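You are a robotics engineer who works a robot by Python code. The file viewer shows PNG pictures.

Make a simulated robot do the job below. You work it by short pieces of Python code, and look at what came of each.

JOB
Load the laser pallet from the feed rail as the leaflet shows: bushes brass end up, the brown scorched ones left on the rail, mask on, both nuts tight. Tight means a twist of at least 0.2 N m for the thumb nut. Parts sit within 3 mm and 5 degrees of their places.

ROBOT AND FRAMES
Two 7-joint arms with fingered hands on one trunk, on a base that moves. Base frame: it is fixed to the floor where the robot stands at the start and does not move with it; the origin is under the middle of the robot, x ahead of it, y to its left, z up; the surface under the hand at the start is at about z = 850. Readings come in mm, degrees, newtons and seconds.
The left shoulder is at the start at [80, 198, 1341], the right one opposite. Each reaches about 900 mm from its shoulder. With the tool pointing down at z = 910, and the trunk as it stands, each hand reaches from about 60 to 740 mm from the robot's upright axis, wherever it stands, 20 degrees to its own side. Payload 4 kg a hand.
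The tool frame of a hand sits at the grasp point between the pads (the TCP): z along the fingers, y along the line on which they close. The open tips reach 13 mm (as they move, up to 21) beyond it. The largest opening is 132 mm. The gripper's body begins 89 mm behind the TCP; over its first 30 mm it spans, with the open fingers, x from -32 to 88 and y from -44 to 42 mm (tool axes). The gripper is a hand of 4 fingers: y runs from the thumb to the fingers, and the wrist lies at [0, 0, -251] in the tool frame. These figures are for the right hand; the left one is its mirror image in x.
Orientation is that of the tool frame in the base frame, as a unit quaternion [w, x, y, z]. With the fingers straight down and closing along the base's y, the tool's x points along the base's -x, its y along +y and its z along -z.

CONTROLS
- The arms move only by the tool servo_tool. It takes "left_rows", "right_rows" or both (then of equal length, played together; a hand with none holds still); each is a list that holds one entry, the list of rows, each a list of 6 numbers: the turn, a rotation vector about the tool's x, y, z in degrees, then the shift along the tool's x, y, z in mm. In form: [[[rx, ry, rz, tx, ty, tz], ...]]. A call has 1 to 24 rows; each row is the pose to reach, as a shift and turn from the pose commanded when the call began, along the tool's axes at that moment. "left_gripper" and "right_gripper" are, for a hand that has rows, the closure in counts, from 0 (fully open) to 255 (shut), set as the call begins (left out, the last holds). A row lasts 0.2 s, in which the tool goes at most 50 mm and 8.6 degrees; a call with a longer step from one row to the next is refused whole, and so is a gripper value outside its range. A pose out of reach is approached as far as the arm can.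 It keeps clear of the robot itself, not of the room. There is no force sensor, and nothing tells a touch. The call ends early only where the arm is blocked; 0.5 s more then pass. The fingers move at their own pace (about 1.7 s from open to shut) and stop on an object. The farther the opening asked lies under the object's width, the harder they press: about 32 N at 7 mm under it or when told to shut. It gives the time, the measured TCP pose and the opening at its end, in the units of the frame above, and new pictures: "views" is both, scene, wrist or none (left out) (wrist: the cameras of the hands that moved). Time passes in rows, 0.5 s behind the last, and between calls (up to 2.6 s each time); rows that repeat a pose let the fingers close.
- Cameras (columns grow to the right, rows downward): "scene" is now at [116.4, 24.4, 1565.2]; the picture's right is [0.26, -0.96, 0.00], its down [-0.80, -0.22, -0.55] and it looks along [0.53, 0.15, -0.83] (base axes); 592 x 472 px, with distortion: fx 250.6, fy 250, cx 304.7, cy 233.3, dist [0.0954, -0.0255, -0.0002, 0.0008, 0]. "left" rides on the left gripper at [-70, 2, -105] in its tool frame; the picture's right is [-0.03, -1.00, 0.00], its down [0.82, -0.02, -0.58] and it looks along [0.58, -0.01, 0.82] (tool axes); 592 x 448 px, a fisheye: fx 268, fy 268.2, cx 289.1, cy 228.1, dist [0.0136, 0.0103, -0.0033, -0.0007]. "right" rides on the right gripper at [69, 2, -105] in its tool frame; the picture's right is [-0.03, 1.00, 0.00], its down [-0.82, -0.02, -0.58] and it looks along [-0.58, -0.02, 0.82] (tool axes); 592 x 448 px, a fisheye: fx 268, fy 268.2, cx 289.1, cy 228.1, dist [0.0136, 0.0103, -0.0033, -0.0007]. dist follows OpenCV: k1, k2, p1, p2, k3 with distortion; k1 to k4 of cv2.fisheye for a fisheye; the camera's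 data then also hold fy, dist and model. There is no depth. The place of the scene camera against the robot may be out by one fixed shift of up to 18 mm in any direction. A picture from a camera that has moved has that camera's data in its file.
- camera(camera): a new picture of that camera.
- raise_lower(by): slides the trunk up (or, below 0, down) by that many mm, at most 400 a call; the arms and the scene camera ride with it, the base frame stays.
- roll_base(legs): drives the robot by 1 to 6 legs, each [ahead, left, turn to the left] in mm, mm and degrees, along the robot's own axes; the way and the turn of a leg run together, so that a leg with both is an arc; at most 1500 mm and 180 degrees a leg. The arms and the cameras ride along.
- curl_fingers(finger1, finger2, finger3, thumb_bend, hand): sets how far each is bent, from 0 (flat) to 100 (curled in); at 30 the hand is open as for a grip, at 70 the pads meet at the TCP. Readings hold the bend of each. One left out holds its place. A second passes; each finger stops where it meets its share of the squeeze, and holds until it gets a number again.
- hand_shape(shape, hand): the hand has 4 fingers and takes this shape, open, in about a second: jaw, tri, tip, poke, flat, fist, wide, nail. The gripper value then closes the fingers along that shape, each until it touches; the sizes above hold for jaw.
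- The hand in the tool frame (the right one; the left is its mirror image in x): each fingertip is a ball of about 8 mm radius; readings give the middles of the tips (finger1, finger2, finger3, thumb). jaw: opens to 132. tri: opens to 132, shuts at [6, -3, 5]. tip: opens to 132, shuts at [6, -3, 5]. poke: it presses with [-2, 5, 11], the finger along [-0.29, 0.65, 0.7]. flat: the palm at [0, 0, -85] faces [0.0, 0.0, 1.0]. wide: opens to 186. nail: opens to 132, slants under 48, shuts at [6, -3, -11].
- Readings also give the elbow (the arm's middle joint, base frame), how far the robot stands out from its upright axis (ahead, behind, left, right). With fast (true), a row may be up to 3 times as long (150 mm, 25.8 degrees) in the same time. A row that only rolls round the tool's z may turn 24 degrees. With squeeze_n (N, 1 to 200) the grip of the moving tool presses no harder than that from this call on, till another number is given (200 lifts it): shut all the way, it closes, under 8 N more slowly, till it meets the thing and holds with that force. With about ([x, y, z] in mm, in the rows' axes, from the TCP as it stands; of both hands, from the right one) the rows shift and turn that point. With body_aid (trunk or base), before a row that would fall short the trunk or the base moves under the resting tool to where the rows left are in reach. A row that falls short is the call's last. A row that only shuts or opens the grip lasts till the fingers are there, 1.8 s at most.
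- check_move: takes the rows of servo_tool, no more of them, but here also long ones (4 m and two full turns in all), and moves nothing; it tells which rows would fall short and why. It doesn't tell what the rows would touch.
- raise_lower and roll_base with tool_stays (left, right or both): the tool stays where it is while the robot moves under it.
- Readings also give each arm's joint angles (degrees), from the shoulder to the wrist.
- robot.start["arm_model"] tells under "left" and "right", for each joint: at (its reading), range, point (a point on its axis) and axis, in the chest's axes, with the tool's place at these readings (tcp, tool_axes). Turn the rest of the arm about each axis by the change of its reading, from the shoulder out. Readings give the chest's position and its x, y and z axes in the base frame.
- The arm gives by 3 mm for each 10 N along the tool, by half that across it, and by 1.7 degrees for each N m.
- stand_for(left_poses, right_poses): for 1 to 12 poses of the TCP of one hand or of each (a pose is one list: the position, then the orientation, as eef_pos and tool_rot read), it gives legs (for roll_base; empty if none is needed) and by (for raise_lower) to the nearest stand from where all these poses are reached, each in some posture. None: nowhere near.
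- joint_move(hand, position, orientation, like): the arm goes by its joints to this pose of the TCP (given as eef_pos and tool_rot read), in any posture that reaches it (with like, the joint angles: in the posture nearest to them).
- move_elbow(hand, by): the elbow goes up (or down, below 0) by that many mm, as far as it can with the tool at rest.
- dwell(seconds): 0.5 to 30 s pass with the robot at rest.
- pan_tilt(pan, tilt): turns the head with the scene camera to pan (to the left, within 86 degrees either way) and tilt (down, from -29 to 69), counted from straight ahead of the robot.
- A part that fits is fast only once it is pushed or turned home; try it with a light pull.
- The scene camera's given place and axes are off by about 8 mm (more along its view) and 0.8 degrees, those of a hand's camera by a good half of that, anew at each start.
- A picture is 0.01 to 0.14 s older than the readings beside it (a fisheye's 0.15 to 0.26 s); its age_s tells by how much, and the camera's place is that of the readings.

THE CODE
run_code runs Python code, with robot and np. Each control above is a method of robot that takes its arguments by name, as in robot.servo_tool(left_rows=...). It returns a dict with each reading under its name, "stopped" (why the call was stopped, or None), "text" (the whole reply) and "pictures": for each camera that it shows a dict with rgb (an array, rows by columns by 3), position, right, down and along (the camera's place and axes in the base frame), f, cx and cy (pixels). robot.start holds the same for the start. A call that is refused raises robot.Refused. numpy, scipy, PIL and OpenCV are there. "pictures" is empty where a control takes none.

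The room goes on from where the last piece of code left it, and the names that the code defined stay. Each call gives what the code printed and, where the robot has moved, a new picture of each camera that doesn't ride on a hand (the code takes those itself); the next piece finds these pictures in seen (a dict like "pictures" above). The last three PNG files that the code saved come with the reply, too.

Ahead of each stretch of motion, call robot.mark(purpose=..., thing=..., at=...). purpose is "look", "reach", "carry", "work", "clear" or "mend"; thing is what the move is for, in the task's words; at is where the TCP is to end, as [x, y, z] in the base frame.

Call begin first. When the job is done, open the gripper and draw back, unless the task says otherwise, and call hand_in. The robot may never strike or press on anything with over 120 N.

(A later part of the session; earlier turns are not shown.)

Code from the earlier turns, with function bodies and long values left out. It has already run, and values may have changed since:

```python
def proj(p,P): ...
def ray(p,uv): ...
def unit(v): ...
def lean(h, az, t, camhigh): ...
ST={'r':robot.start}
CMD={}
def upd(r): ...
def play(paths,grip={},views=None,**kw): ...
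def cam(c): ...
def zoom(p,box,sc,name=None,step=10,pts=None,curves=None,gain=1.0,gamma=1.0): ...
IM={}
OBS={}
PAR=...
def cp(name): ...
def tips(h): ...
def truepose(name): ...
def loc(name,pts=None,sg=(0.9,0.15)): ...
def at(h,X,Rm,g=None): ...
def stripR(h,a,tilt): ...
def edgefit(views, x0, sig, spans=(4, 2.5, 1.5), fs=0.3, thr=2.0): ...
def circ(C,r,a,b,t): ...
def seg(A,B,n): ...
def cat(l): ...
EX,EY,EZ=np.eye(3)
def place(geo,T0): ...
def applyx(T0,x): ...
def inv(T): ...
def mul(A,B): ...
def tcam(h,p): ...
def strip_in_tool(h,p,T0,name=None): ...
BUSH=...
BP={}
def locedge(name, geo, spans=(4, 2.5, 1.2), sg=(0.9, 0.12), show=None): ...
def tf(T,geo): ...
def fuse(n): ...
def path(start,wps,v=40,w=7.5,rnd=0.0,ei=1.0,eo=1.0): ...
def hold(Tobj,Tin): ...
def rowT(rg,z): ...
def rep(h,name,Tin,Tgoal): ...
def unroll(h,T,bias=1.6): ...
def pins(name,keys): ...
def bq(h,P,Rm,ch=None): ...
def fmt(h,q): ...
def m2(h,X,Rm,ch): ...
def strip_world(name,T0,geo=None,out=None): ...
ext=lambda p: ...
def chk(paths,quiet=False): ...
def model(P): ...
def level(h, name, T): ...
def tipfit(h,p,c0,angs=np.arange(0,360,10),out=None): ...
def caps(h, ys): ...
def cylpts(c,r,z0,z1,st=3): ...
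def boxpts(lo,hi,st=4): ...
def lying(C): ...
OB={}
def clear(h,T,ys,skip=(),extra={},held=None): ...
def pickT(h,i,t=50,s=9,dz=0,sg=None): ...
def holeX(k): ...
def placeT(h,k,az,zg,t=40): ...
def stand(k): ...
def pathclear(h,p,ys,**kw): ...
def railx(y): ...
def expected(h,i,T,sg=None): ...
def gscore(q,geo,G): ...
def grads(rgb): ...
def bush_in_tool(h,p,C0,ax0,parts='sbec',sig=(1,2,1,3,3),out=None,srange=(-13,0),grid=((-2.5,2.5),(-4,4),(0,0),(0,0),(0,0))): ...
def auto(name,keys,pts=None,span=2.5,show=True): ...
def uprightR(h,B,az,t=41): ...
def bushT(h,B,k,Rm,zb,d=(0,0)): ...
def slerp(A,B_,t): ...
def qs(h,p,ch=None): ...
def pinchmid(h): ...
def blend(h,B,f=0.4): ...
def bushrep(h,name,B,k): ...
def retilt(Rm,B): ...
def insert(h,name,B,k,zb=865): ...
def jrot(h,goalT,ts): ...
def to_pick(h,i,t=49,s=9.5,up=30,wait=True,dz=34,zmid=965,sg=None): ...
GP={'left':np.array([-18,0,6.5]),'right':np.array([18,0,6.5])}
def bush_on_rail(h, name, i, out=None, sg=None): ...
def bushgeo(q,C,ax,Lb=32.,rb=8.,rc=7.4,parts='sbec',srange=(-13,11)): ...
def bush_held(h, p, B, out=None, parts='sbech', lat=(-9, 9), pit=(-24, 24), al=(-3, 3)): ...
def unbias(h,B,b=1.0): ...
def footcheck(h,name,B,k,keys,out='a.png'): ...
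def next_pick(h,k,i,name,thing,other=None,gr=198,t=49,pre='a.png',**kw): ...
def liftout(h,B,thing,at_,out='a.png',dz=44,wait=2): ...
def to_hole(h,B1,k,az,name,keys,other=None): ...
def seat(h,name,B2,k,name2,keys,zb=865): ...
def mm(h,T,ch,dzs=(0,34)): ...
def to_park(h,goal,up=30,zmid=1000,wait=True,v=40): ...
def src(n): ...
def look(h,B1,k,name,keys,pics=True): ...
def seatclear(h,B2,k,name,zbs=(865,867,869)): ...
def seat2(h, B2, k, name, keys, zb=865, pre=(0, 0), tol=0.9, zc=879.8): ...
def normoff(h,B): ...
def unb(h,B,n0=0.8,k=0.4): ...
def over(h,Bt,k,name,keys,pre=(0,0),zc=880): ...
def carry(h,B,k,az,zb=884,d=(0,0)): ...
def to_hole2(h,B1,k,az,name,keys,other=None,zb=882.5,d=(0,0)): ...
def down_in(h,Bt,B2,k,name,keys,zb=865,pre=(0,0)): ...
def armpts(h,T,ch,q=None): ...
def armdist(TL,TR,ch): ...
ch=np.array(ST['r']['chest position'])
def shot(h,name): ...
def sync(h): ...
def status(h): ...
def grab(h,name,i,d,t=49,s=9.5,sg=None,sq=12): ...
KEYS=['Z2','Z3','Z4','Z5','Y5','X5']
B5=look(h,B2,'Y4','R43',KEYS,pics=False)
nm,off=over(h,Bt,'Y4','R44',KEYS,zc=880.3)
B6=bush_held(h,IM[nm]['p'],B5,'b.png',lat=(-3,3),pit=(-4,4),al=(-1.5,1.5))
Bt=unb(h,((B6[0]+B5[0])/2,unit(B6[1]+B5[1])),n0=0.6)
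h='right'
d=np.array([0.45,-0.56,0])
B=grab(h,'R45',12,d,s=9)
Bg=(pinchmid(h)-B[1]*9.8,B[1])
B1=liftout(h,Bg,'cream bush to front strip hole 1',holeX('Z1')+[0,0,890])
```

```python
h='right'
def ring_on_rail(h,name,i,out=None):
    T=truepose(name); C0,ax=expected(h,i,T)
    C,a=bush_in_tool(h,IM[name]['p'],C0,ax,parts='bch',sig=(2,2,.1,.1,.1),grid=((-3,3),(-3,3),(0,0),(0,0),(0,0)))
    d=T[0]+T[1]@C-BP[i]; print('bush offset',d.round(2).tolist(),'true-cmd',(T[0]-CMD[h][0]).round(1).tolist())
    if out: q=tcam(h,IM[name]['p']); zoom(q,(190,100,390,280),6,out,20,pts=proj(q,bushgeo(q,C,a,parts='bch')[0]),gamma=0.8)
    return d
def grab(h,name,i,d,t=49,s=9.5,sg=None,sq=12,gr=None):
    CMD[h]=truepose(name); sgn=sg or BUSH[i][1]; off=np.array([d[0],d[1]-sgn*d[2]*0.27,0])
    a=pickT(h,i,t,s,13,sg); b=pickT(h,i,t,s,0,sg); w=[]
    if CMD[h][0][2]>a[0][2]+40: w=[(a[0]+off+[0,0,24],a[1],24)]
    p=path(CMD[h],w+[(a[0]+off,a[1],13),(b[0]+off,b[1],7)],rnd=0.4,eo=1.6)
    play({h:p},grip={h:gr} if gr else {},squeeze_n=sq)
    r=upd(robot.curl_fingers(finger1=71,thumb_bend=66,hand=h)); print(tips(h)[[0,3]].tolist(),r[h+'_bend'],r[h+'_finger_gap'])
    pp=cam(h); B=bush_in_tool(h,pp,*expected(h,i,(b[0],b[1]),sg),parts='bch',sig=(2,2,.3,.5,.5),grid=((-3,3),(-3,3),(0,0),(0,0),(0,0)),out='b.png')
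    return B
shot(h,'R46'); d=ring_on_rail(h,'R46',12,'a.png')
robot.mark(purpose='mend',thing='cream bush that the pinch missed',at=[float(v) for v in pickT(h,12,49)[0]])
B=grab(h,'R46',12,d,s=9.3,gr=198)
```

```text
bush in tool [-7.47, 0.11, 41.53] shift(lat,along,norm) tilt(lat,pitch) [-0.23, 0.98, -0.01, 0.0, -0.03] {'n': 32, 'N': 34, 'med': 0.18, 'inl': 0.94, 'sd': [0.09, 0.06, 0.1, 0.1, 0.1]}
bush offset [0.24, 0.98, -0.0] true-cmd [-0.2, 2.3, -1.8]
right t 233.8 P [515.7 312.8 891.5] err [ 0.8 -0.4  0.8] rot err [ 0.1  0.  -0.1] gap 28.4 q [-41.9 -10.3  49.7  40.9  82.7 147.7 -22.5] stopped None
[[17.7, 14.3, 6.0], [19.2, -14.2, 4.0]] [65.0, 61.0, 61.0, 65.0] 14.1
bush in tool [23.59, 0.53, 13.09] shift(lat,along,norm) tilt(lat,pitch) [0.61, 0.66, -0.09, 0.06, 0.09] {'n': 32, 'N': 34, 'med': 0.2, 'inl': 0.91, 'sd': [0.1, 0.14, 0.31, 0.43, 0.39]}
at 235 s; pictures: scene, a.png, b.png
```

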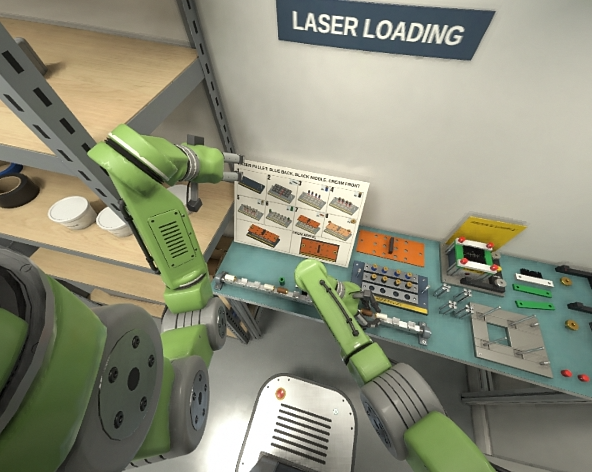

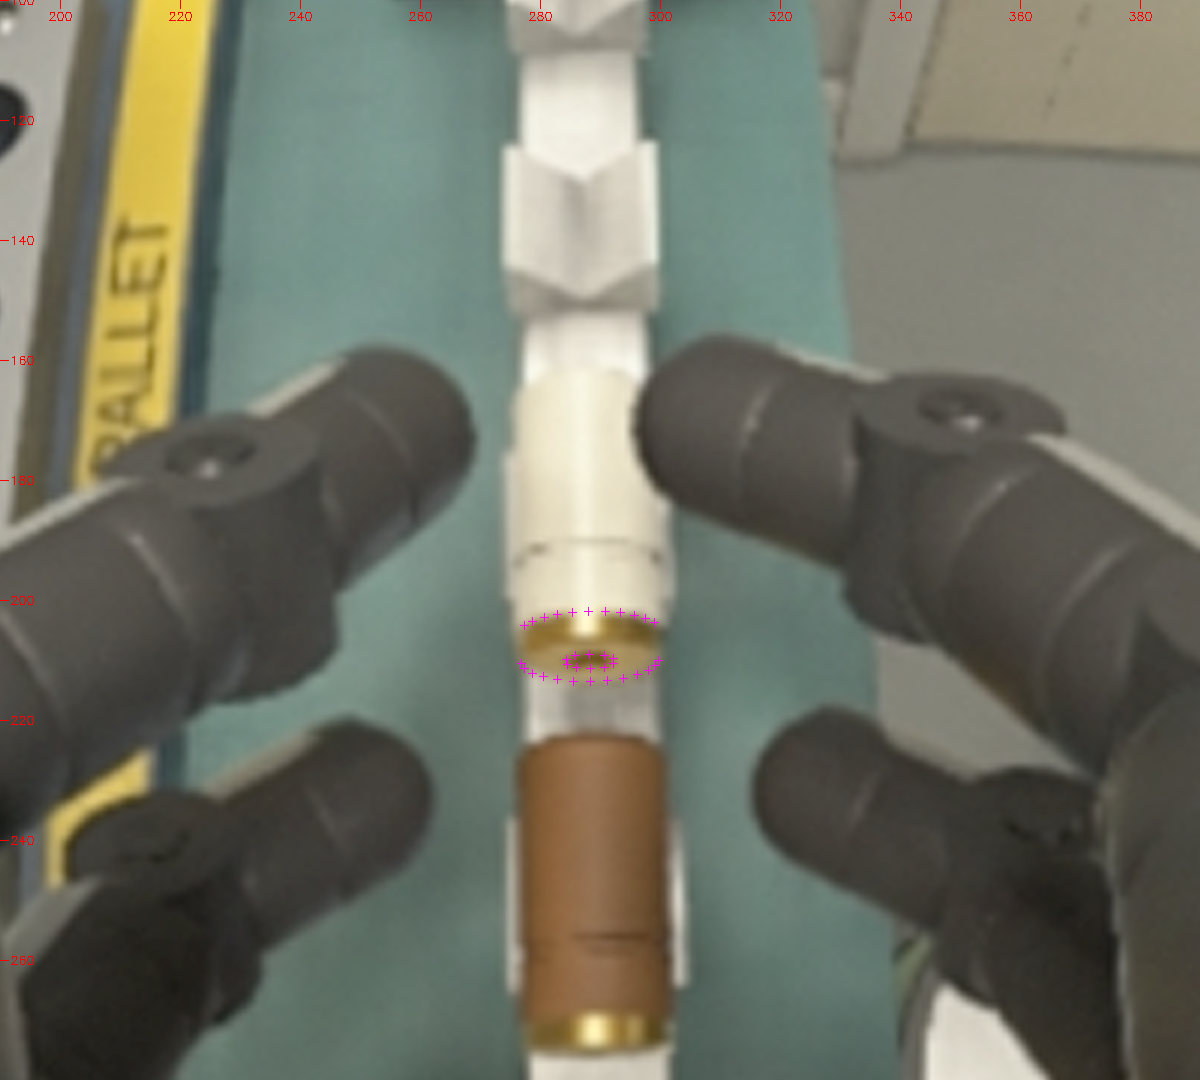

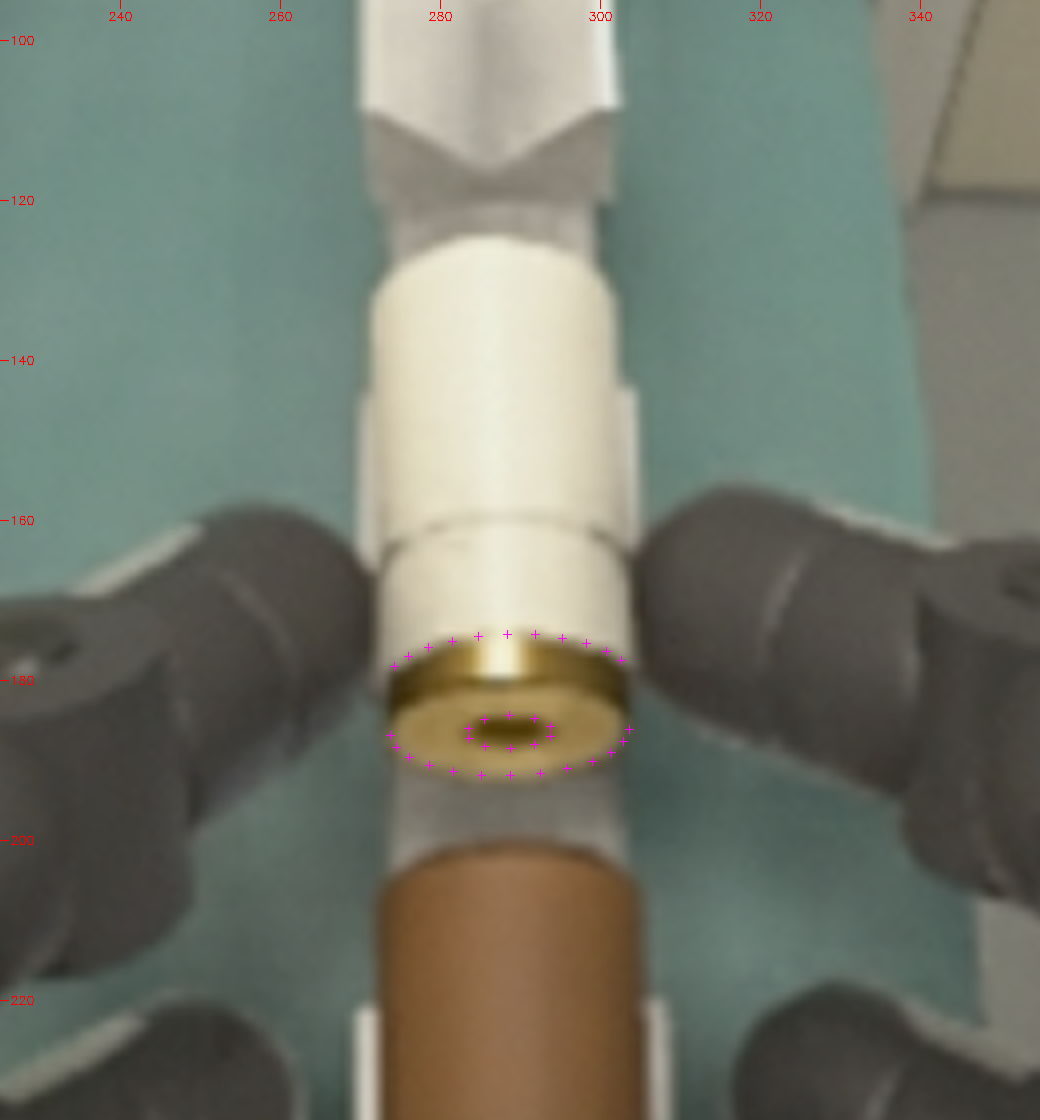

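```python
B1=liftout(h,B,'cream bush to front strip hole 1',holeX('Z1')+[0,0,890],wait=1); print(normoff(h,B1))
```

```text
right t 236.6 P [515.5 312.4 934.7] err [ 0.6 -0.8  0. ] rot err [0.2 0.  0.1] gap 12.9 q [-41.8 -16.6  63.6  37.3  75.  155.5 -31.9] stopped None
[[17.3, 11.9, 5.1], [18.9, -15.1, 4.3]] 12.9
held bush [22.8, -0.9, 17.0] pinch at 13.1 x [-1.02, -3.14, -0.45, -7.8, 18.18] angle to tool z 22.7 lat -7.4 {'n': 37, 'N': 69, 'med': 0.43, 'inl': 0.68, 'sd': [0.09, 0.37, 0.65, 0.37, 0.92]}
(0.43115860525945315, 0.6801876704135857)
at 237 s; pictures: scene, a.png
```

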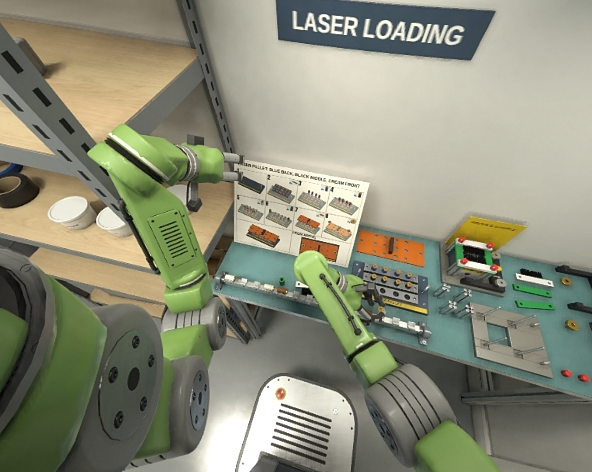

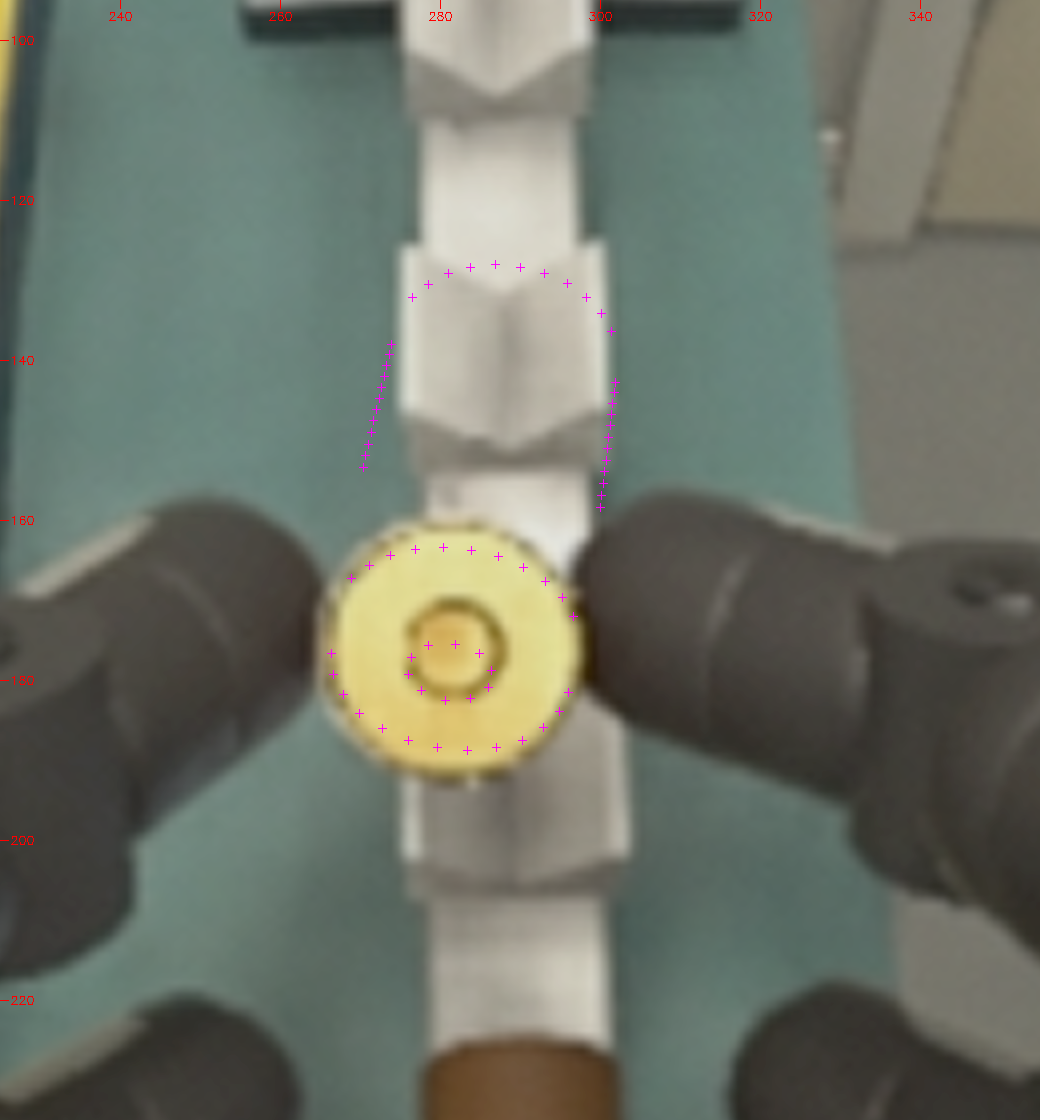

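```python
pp=shot(h,'R47'); print(tips(h),ST['r'][h+'_bend'],ST['r'][h+'_finger_gap'],ST['r']['time_s'])
zoom(pp,(252,148,312,208),16,'a.png',10,gamma=1.0)
sc=robot.camera(camera='scene')['pictures']['scene']; zoom(sc,(340,285,410,345),14,'b.png',10)
print(pp['rgb'][176,260:304].tolist()); print(pp['rgb'][156:198,281].tolist())
```

```text
[[ 17.3  11.9   5.1]
 [-18.1  22.7   4.8]
 [-17.4 -22.4   4.2]
 [ 18.9 -15.1   4.3]] [67.0, 61.0, 61.0, 65.0] 12.9 236.6
[[45, 39, 34], [43, 37, 32], [41, 34, 29], [40, 31, 25], [65, 54, 41], [134, 118, 89], [168, 147, 97], [200, 178, 106], [234, 217, 129], [237, 221, 128], [235, 219, 125], [235, 220, 127], [237, 222, 130], [237, 223, 132], [237, 223, 132], [236, 218, 128], [211, 184, 96], [203, 167, 78], [221, 181, 88], [220, 178, 83], [220, 178, 82], [222, 181, 84], [223, 185, 88], [227, 195, 99], [236, 211, 116], [234, 211, 121], [200, 174, 92], [157, 129, 52], [162, 137, 58], [221, 203, 117], [233, 219, 128], [233, 221, 130], [234, 224, 135], [234, 226, 139], [236, 229, 142], [236, 229, 142], [223, 214, 132], [170, 157, 93], [79, 66, 27], [38, 26, 8], [43, 33, 24], [44, 34, 28], [45, 36, 30], [46, 38, 32]]
[[165, 157, 142], [165, 157, 142], [177, 167, 151], [206, 194, 170], [209, 194, 154], [189, 174, 115], [232, 223, 150], [239, 234, 154], [235, 231, 148], [233, 229, 144], [235, 230, 144], [237, 231, 145], [237, 229, 146], [224, 213, 138], [151, 132, 63], [141, 111, 40], [203, 165, 83], [222, 180, 89], [216, 172, 77], [221, 178, 82], [222, 181, 84], [224, 184, 87], [229, 194, 96], [235, 202, 106], [226, 195, 103], [187, 154, 67], [186, 151, 64], [223, 188, 95], [231, 197, 99], [234, 200, 101], [233, 201, 101], [233, 201, 102], [232, 201, 102], [235, 206, 109], [225, 199, 111], [171, 149, 79], [114, 98, 53], [98, 87, 63], [121, 114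, 100], [127, 121, 109], [125, 119, 107], [125, 120, 108]]
at 237 s; pictures: a.png, b.png
```

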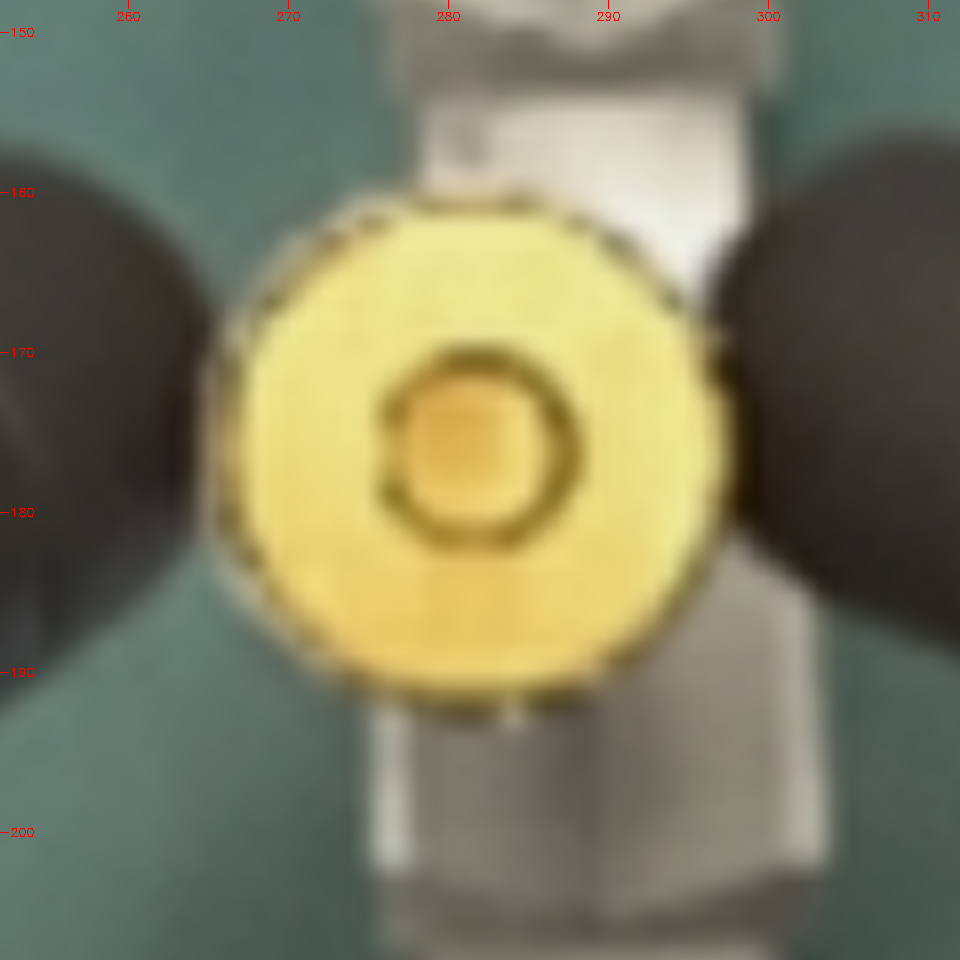

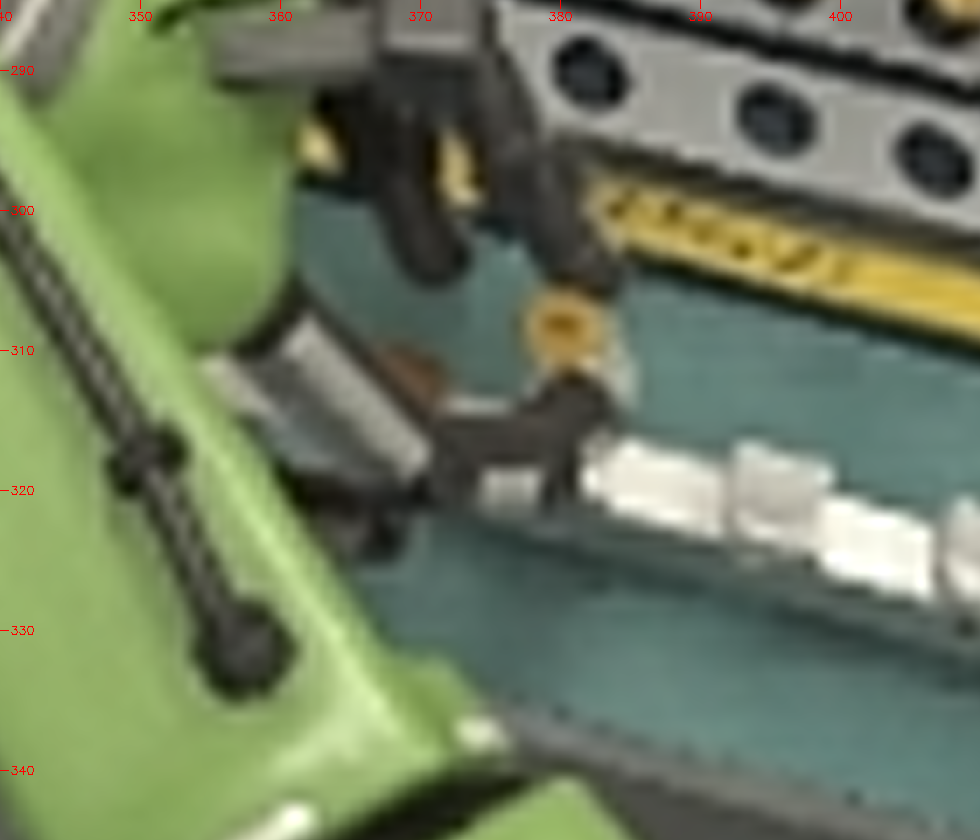

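```python
q=tcam(h,pp); cpos=q['position']
def face_on(q,uv,dist,du,dv):
    v=unit(ray(q,uv)[1]) if isinstance(ray(q,uv),tuple) else unit(ray(q,uv))
    F=q['position']+v*dist; dn=unit(v+np.radians(du)*q['right']+np.radians(dv)*unit(q['down']-v*(v@q['down'])))
    return F+dn*16,-dn
Bf=face_on(q,np.array([281.8,176.2]),125.5,-2.2,-1.5); print(Bf,pinchmid(h),(pinchmid(h)-Bf[0])@Bf[1],normoff(h,Bf))
zoom(pp,(252,148,312,208),16,'a.png',10,pts=proj(q,np.vstack([circ(Bf[0]+Bf[1]*s,r_,unit(np.cross(Bf[1],EY)),EY,np.arange(0,360,20))[0] for s,r_ in ((16,7.4),(13,8),(16,2.7))])))
ch=np.array(ST['r']['chest position'])
for az in (165,180,195):
    Rm=retilt(lean(h,az,26,True),Bf)
    for zb in (882,870,867):
        T=bushT(h,Bf,'Z1',Rm,zb); print(az,zb,clear(h,T,[12,23,23,15]),clear(h,T,[23]*4),bq(h,*T,ch).round(),mm(h,T,ch))
```

```text
Traceback (most recent call last):
  File "code133", line 6, in <module>
    Bf=face_on(q,np.array([281.8,176.2]),125.5,-2.2,-1.5); print(Bf,pinchmid(h),(pinchmid(h)-Bf[0])@Bf[1],normoff(h,Bf))
                                                                                ~~~~~~~~~~~~~~~~~~~^~~~~~
ValueError: matmul: Input operand 1 has a mismatch in its core dimension 0, with gufunc signature (n?,k),(k,m?)->(n?,m?) (size 1 is different from 3)
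at 237 s; pictures: none, as the robot has not moved
```

```python
def face_on(q,uv,dist,du,dv):
    v=unit(np.array(ray(q,uv)).reshape(-1,3)[-1])
    F=q['position']+v*dist; dn=unit(v+np.radians(du)*q['right']+np.radians(dv)*unit(q['down']-v*(v@q['down'])))
    return F+dn*16,-dn
Bf=face_on(q,np.array([281.8,176.2]),125.5,-2.2,-1.5); print(Bf,pinchmid(h),(pinchmid(h)-Bf[0])@Bf[1],normoff(h,Bf))
zoom(pp,(252,148,312,208),16,'a.png',10,pts=proj(q,np.vstack([circ(Bf[0]+Bf[1]*s,r_,unit(np.cross(Bf[1],EY)),EY,np.arange(0,360,20))[0] for s,r_ in ((16,7.4),(13,8),(16,2.7))])))
ch=np.array(ST['r']['chest position'])
for az in (165,180,195):
    Rm=retilt(lean(h,az,26,True),Bf)
    for zb in (882,870,867):
        T=bushT(h,Bf,'Z1',Rm,zb); print(az,zb,clear(h,T,[12,23,23,15]),clear(h,T,[23]*4),bq(h,*T,ch).round(),mm(h,T,ch))
```

```text
(array([14. , -3.5, 12.5]), array([ 0.4,  0.1, -0.9])) [18.1 -1.6  4.7] 8.864525437029721 (0.759970791528261, 0.024005618179379233)
165 882 (11.2, 'stripZ', 'f32') (11.2, 'stripZ', 'f32') [  -2.  -17.   13.  110.  138.  103. -106.] 25
165 870 (4.9, 'stripZ', 'f32') (4.9, 'stripZ', 'f32') [  -2.  -20.   18.  105.  140.   99. -104.] 23
165 867 (4.7, 'stripZ', 'f32') (4.7, 'stripZ', 'f32') [  -2.  -18.   14.  107.  140.   99. -104.] 23
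180 882 (15.6, 'stripZ', 'f32') (15.6, 'stripZ', 'f32') [   4.  -18.   12.  111.  147.  100. -126.] 16
180 870 (8.6, 'pallet', 'f32') (8.4, 'stripZ', 'th2') [   4.  -21.   18.  106.  149.   96. -124.] 14
180 867 (5.6, 'pallet', 'f32') (5.4, 'stripZ', 'th2') [   4.  -19.   14.  108.  149.   96. -124.] 14
195 882 (12.2, 'stripZ', 'f22') (12.2, 'stripZ', 'f22') [  10.  -17.   13.  110.  155.  101. -147.] 8
195 870 (3.9, 'stripZ', 'f22') (3.9, 'stripZ', 'f22') [  10.  -20.   18.  105.  157.   97. -145.] 7
195 867 (2.9, 'stripZ', 'f22') (2.9, 'stripZ', 'f22') [  10.  -18.   14.  107.  157.   97. -145.] 7
at 237 s; pictures: a.png
```

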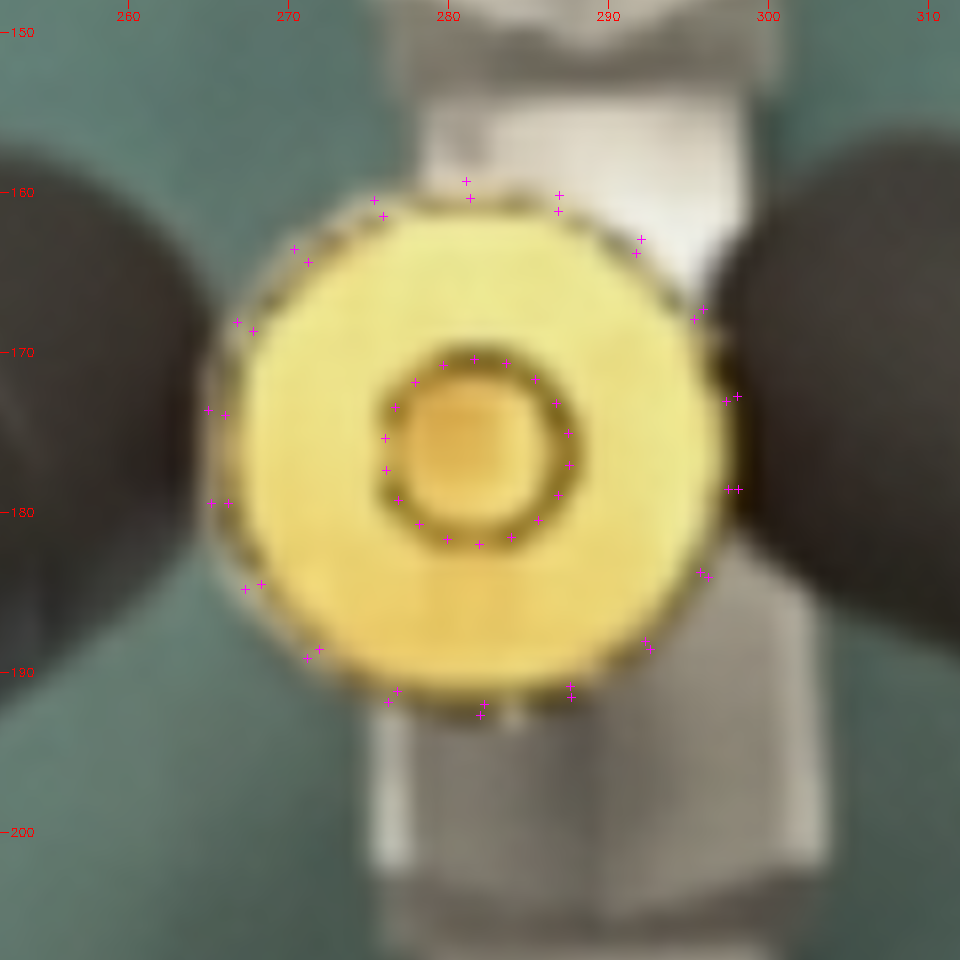

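```python
Bf=face_on(q,np.array([281.8,176.2]),125.5,-3.0,-1.0)
Rm=retilt(lean(h,174,26,True),Bf); goal=bushT(h,Bf,'Z1',Rm,883); P0,R0_=CMD[h]; G0=P0+R0_@GP[h]; G1=goal[0]+Rm@GP[h]; w=[]
ts=(0.2,0.4,0.6,0.8,0.93)
for t,Rt,z in zip(ts,jrot(h,goal,ts),(956,958,954,944,930)):
    f=min(1,t*1.07); X=G0*(1-f)+G1*f; X[2]=z; w.append(at(h,X,Rt))
p=path(CMD[h],w+[(goal[0]+[0,0,9],Rm,14),goal+(7,)],v=30,w=8,rnd=0.8,eo=2.2); p+=[p[-1]]*2
qs(h,p); c=pathclear(h,p,[12,23,23,15]); print([int((T[0]+T[1]@(Bf[0]-16*Bf[1]))[2]) for T in p])
if c>2 and chk({h:p},True):
    play({h:p}); pp=shot(h,'R48'); print(tips(h)[[0,3]].tolist())
    KEYS=['Z0','Y0','X0','Z2','Z3','Z4']; auto('R48',KEYS); 
    zoom(pp,(120,20,460,300),3.5,'b.png',20,gamma=0.8,pts=proj(cp('R48'),[model(PAR)[k] for k in KEYS+['Z1']])); zoom(pp,(252,148,312,208),16,'a.png',10)
```

```text
margins [16, 18, 18, 17, 18, 21, 24, 28, 34, 38, 38, 31, 24, 20, 20, 20, 20, 20] q5 [83, 92, 101, 120, 139, 143] q7 [-27, -53, -82, -103, -117, -116]
least clearance (14.1, 'stripZ', 'f32') row 15 of 18
[924, 928, 931, 933, 933, 933, 932, 930, 927, 922, 916, 906, 895, 886, 883, 883, 883, 883]
right t 240.3 P [587.5 205.1 906.7] err [ 1.4 -1.7  1.5] rot err [0.2 0.1 0.1] gap 12.3 q [   0.8  -46.6   65.5   74.5  149.9   83.8 -109.4] stopped None
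[[17.8, 13.2, 5.8], [18.0, -14.4, 5.5]]
Z0 [0.2, -0.8] 6.4 0.37 BAD; Y0 [1.1, 0.8] 6.4 0.18 BAD; X0 [0.5, 0.3] 6.5 0.15 ; Z2 [0.7, 1.0] 16.4 0.2 BAD; Z3 [0.3, 0.3] 17.3 0.05 ; Z4 [0.3, 0.4] 17.0 0.05 ;
at 240 s; pictures: scene, b.png, a.png
```

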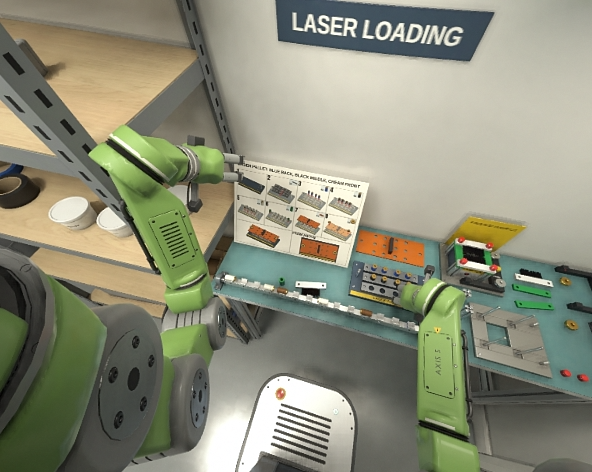

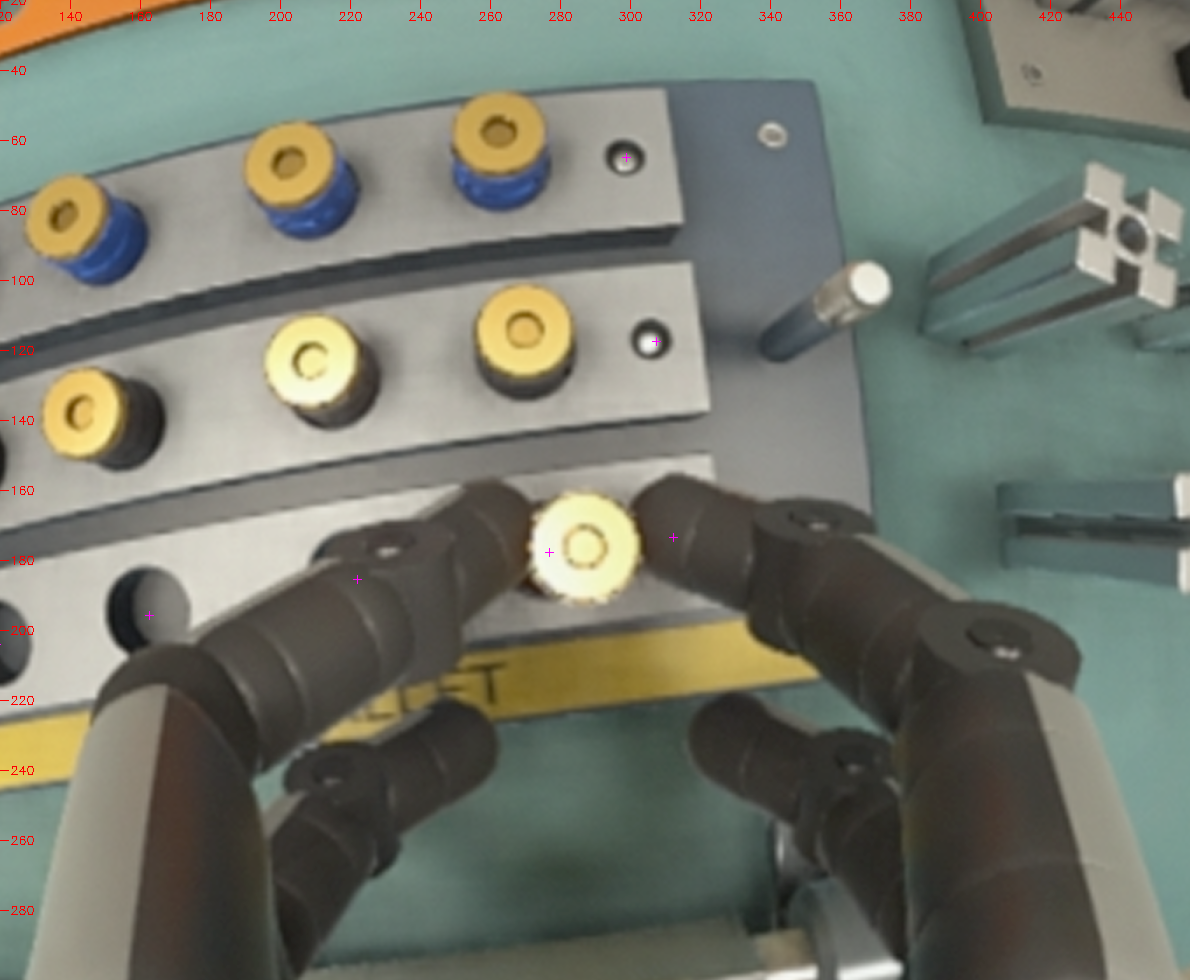

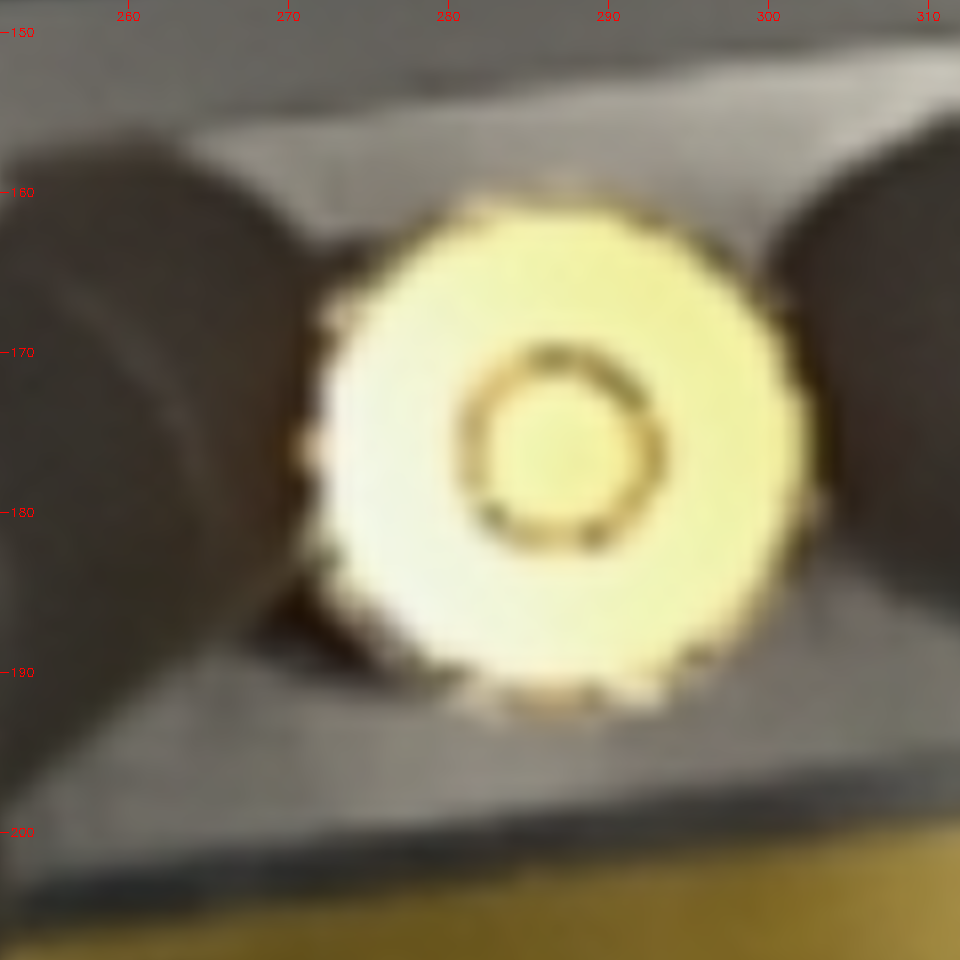

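```python
KEYS=['X0','Z3','Z4','Y0']; loc('R48',sg=(2,.15))
q=tcam(h,pp); Bf=face_on(q,np.array([287.1,176.0]),125.5,-1.5,0)
nm,off=over(h,Bf,'Z1','R48',KEYS,zc=880.5)
pp=IM[nm]['p']; qq=cp(nm)
zoom(pp,(257,146,317,206),16,'a.png',10,pts=proj(qq,circ(model(PAR)['Z1'],8.6,np.array([1.,0,0]),EY,np.arange(0,360,20))[0])); print(tips(h)[[0,3]].tolist(),list(OBS[nm]))
```

```text
loc R48 [-0.39, -0.25, -0.23, 0.0, 0.01, -0.04] rms 0.01
bush foot [604.1 202.9 883.7] off [0.09, -5.32] tilt [1.3, 2.3] true-cmd [1.1, -1.5, 0.6]
right t 241.4 P [585.6 209.4 903.1] err [-1.  -0.3  0.9] rot err [-0.1 -0.   0.5] gap 12.3 q [   1.9  -47.3   64.3   75.7  153.8   81.2 -109.8] stopped None
loc R48o [-0.65, 0.36, -0.21, 0.01, 0.0, -0.16] rms 0.31
bush foot [603.1 208.8 880.6] off [-0.92, 0.61] tilt [-0.1, 0.0] true-cmd [-0.9, 0.5, 0.1]
[[17.8, 13.2, 5.8], [18.0, -14.4, 5.5]] ['X0', 'Z3', 'Z4', 'Y0']
at 241 s; pictures: scene, a.png
```

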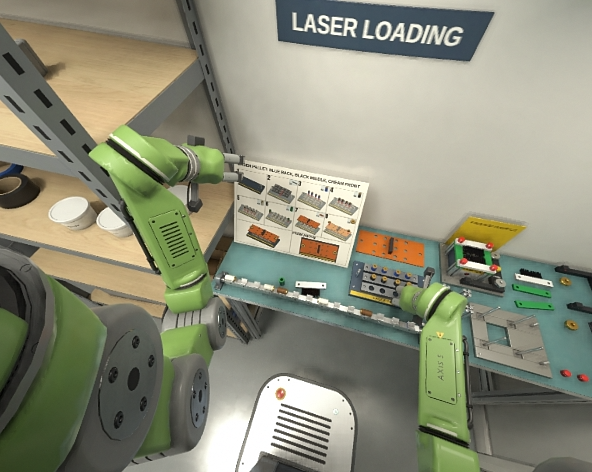

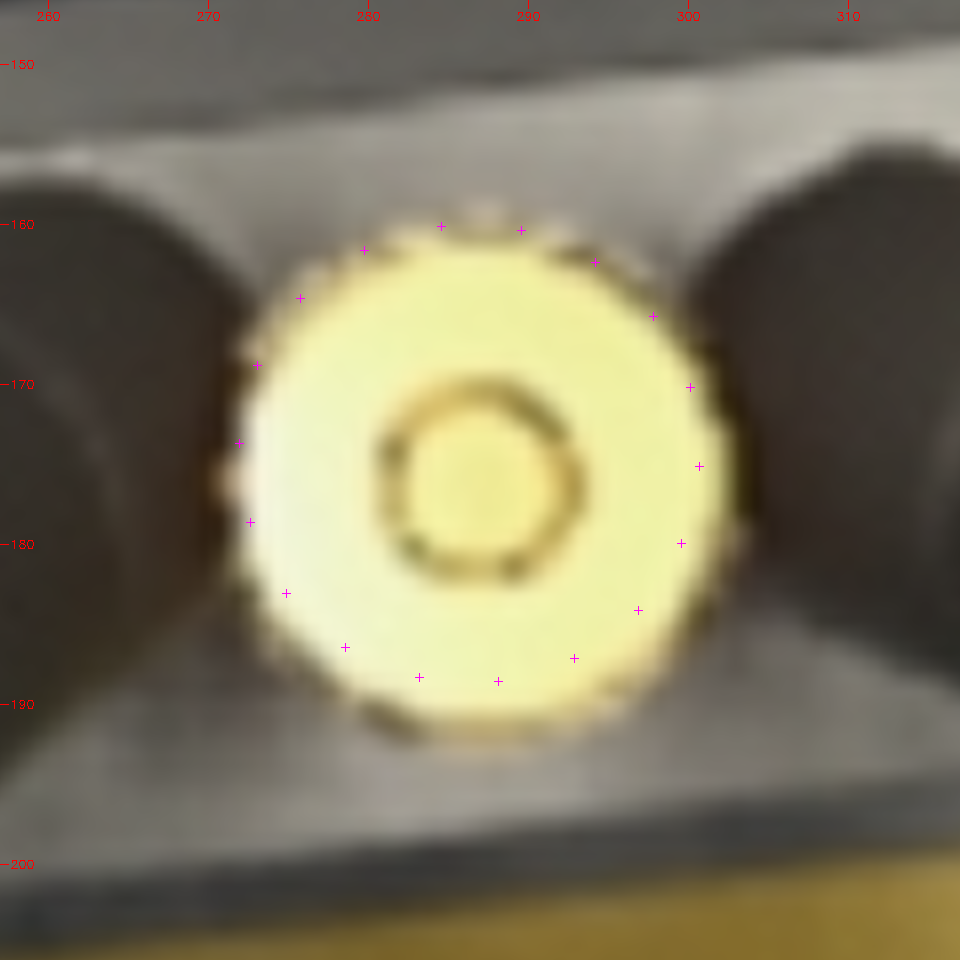

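```python
down_in(h,Bf,Bf,'Z1',nm,KEYS,zb=869,pre=(-0.2,0.1)); print(tips(h)[[0,3]].tolist())
zoom(IM[nm+'s']['p'],(257,146,317,206),12,'a.png',10,pts=proj(q,circ(Bf[0]+Bf[1]*16,7.4,unit(np.cross(Bf[1],EY)),EY,np.arange(0,360,20))[0]));
```

```text
bush foot [603.1 208.8 880.6] off [-0.92, 0.61] tilt [-0.1, 0.0] true-cmd [-0.9, 0.5, 0.1]
right t 242.5 P [585.9 210.9 889.1] err [-0.5  1.2 -1.6] rot err [-0.1 -0.   0.2] gap 12.3 q [   1.8  -46.1   62.6   74.5  154.5   79.1 -108.8] stopped None
loc R48os [-0.7, -0.23, 1.78, -0.02, -0.01, 0.01] rms 0.36
bush foot [603.6 208.9 869.6] off [-0.45, 0.67] tilt [-0.0, 0.1] true-cmd [-0.3, 0.6, 0.5]
code74:3: RuntimeWarning: invalid value encountered in arccos
  ax=unit(ax); v=q['position']-C; vp=v-ax*(v@ax); D=np.linalg.norm(vp); e1=vp/D; e2=np.cross(ax,e1); th=np.degrees(np.arccos(rb/D)); o=[]
[[17.8, 13.2, 5.8], [18.0, -14.4, 5.5]]
at 243 s; pictures: scene, a.png
```

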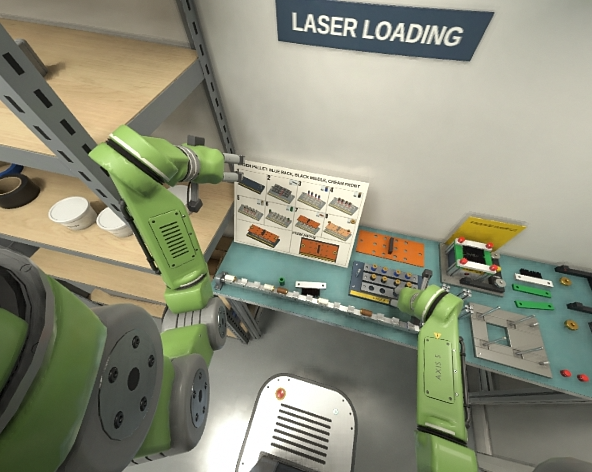

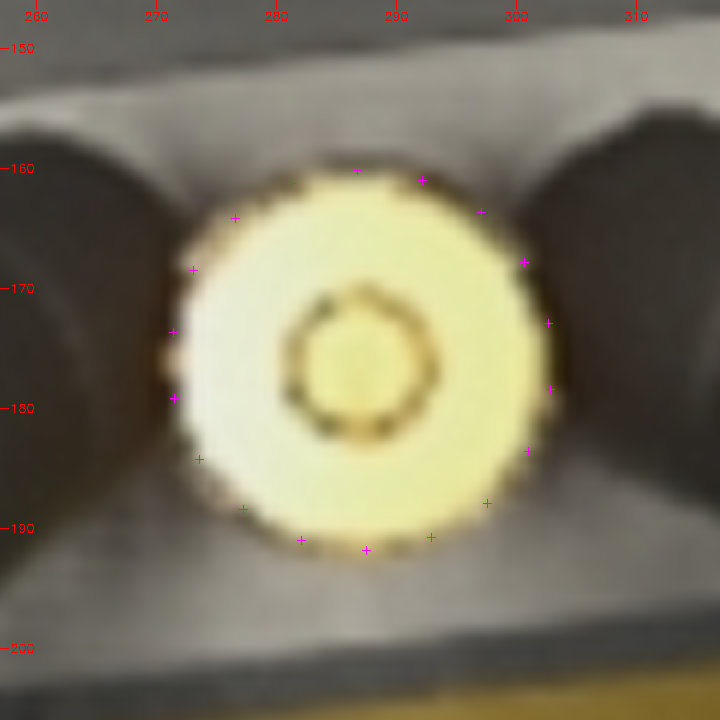

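```python
h='right'
def next_pick(h,k,i,name,thing,other=None,gr=198,t=49,pre='a.png',**kw):
    if k: OB[k]=stand(k)
    p=to_pick(h,i,t=t,**kw); qs(h,p); c=pathclear(h,p[2:],[23]*4)
    ps={h:p}
    if other: ps[other[0]]=other[1]
    if c<1 or not chk(ps,True): return None
    robot.mark(purpose='reach',thing=thing,at=[float(v) for v in pickT(h,i,t)[0]])
    play(ps,grip={h:gr}); shot(h,name); return ring_on_rail(h,name,i,pre)
d=next_pick(h,'Z1',8,'R49','cream bush',zmid=960,dz=30)
print(clear(h,pickT(h,8,49,9.3),[23]*4,skip=('b8',)))
```

```text
margins [15, 15, 17, 24, 33, 35, 30, 24, 19, 20, 16, 18, 14, 11, 9, 9, 8, 12, 12, 12, 12] q5 [148, 138, 116, 104, 96, 89, 89] q7 [-115, -117, -97, -69, -40, -16, -8]
least clearance (10.2, 'rail', 'f32') row 17 of 19
right t 247.6 P [518.  483.1 920.2] err [ 2.   0.7 -0.5] rot err [ 0.1  0.2 -0.1] gap 30.0 q [-55.7  31.2  22.4  20.7  87.3 153.6 -11.6] stopped None
bush in tool [2.76, 1.36, 34.16] shift(lat,along,norm) tilt(lat,pitch) [-0.35, -1.26, -0.0, 0.02, -0.01] {'n': 30, 'N': 34, 'med': 0.18, 'inl': 0.9, 'sd': [0.1, 0.06, 0.1, 0.1, 0.1]}
bush offset [0.34, -1.27, -0.0] true-cmd [1.9, 0.1, -0.3]
(6.0, 'rail', 'f32')
at 248 s; pictures: scene, a.png
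```

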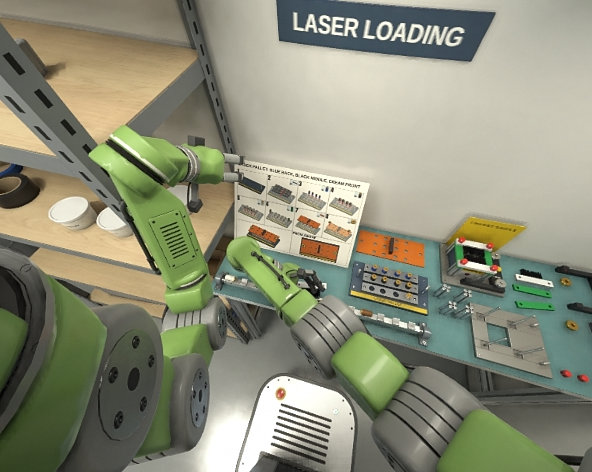

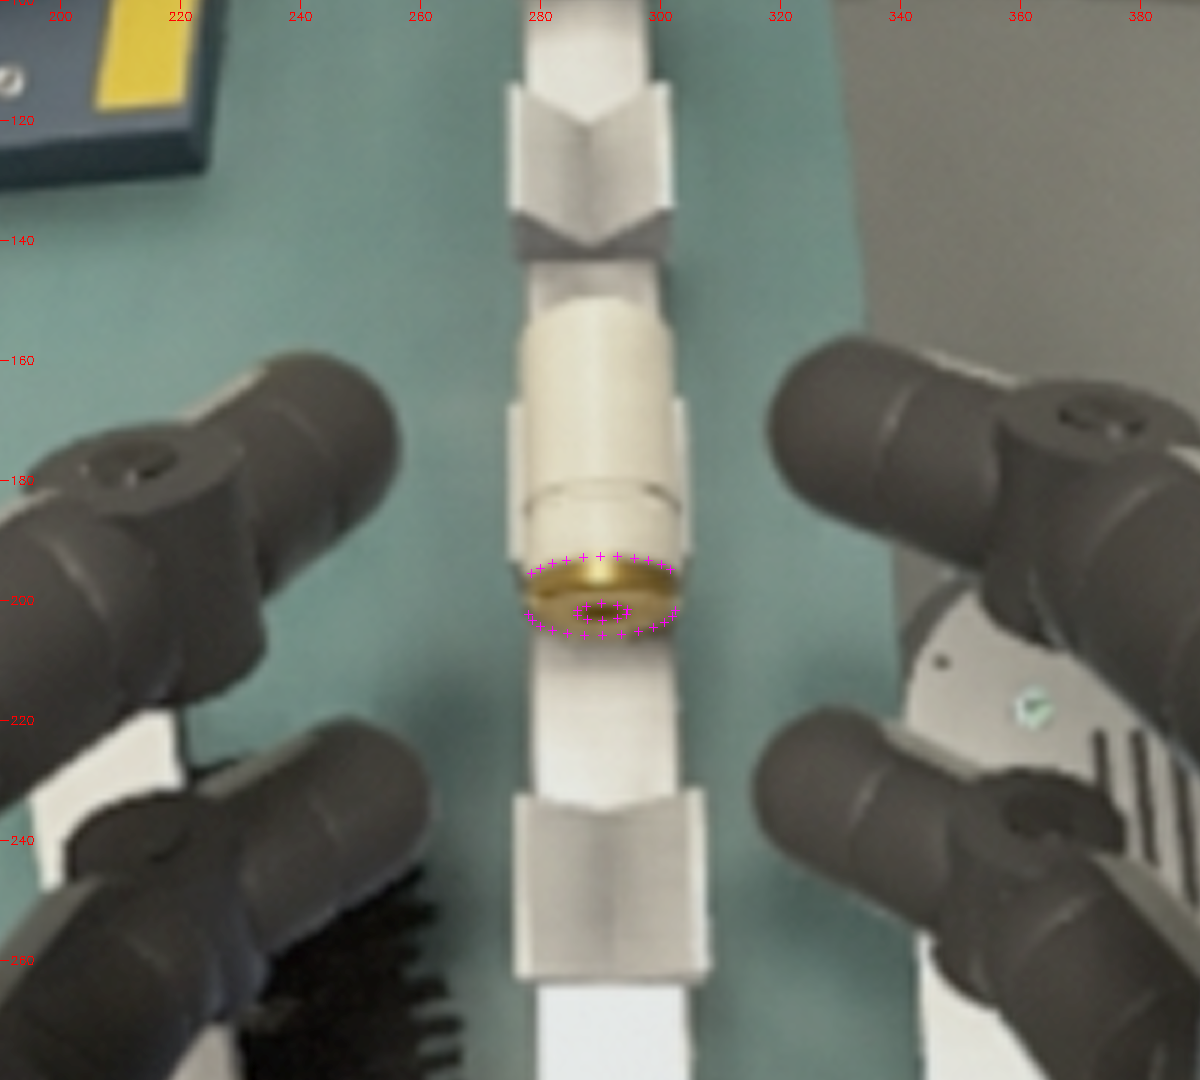

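```python
B=grab(h,'R49',8,d,s=9.2,sq=16)
if ST['r'][h+'_finger_gap']<16.5:
    del OB['b8']; B1=liftout(h,B,'cream bush to front strip hole 2',holeX('Z2')+[0,0,890],wait=2,dz=40); print(normoff(h,B1))
```

```text
right t 248.9 P [516.  480.1 890.6] err [-0.4 -0.7 -0.1] rot err [ 0.1 -0.1 -0.2] gap 30.0 q [-55.8  37.8   7.7  25.5  93.8 146.4  -3.6] stopped None
[[18.0, 12.9, 5.9], [17.3, -14.7, 6.9]] [67.0, 61.0, 61.0, 66.0] 13.0
bush in tool [23.48, -0.89, 12.9] shift(lat,along,norm) tilt(lat,pitch) [-0.81, 0.78, -0.1, 0.08, -0.24] {'n': 34, 'N': 34, 'med': 0.2, 'inl': 0.97, 'sd': [0.08, 0.13, 0.31, 0.42, 0.38]}
right t 252.1 P [516.5 481.  930.7] err [0.1 0.2 0. ] rot err [ 0.1 -0.3  0. ] gap 12.4 q [-55.7  27.6  30.9  16.3  86.5 154.2 -12.1] stopped None
[[17.8, 11.9, 6.2], [18.2, -15.0, 7.0]] 12.4
held bush [22.9, -0.8, 14.1] pinch at 8.9 x [0.35, -0.52, -1.05, -2.58, 1.39] angle to tool z 39.8 lat -2.5 {'n': 66, 'N': 69, 'med': 0.19, 'inl': 0.88, 'sd': [0.05, 0.17, 0.34, 0.21, 0.35]}
(1.0509329953399489, 0.8689122632551766)
at 252 s; pictures: scene, b.png, a.png
```

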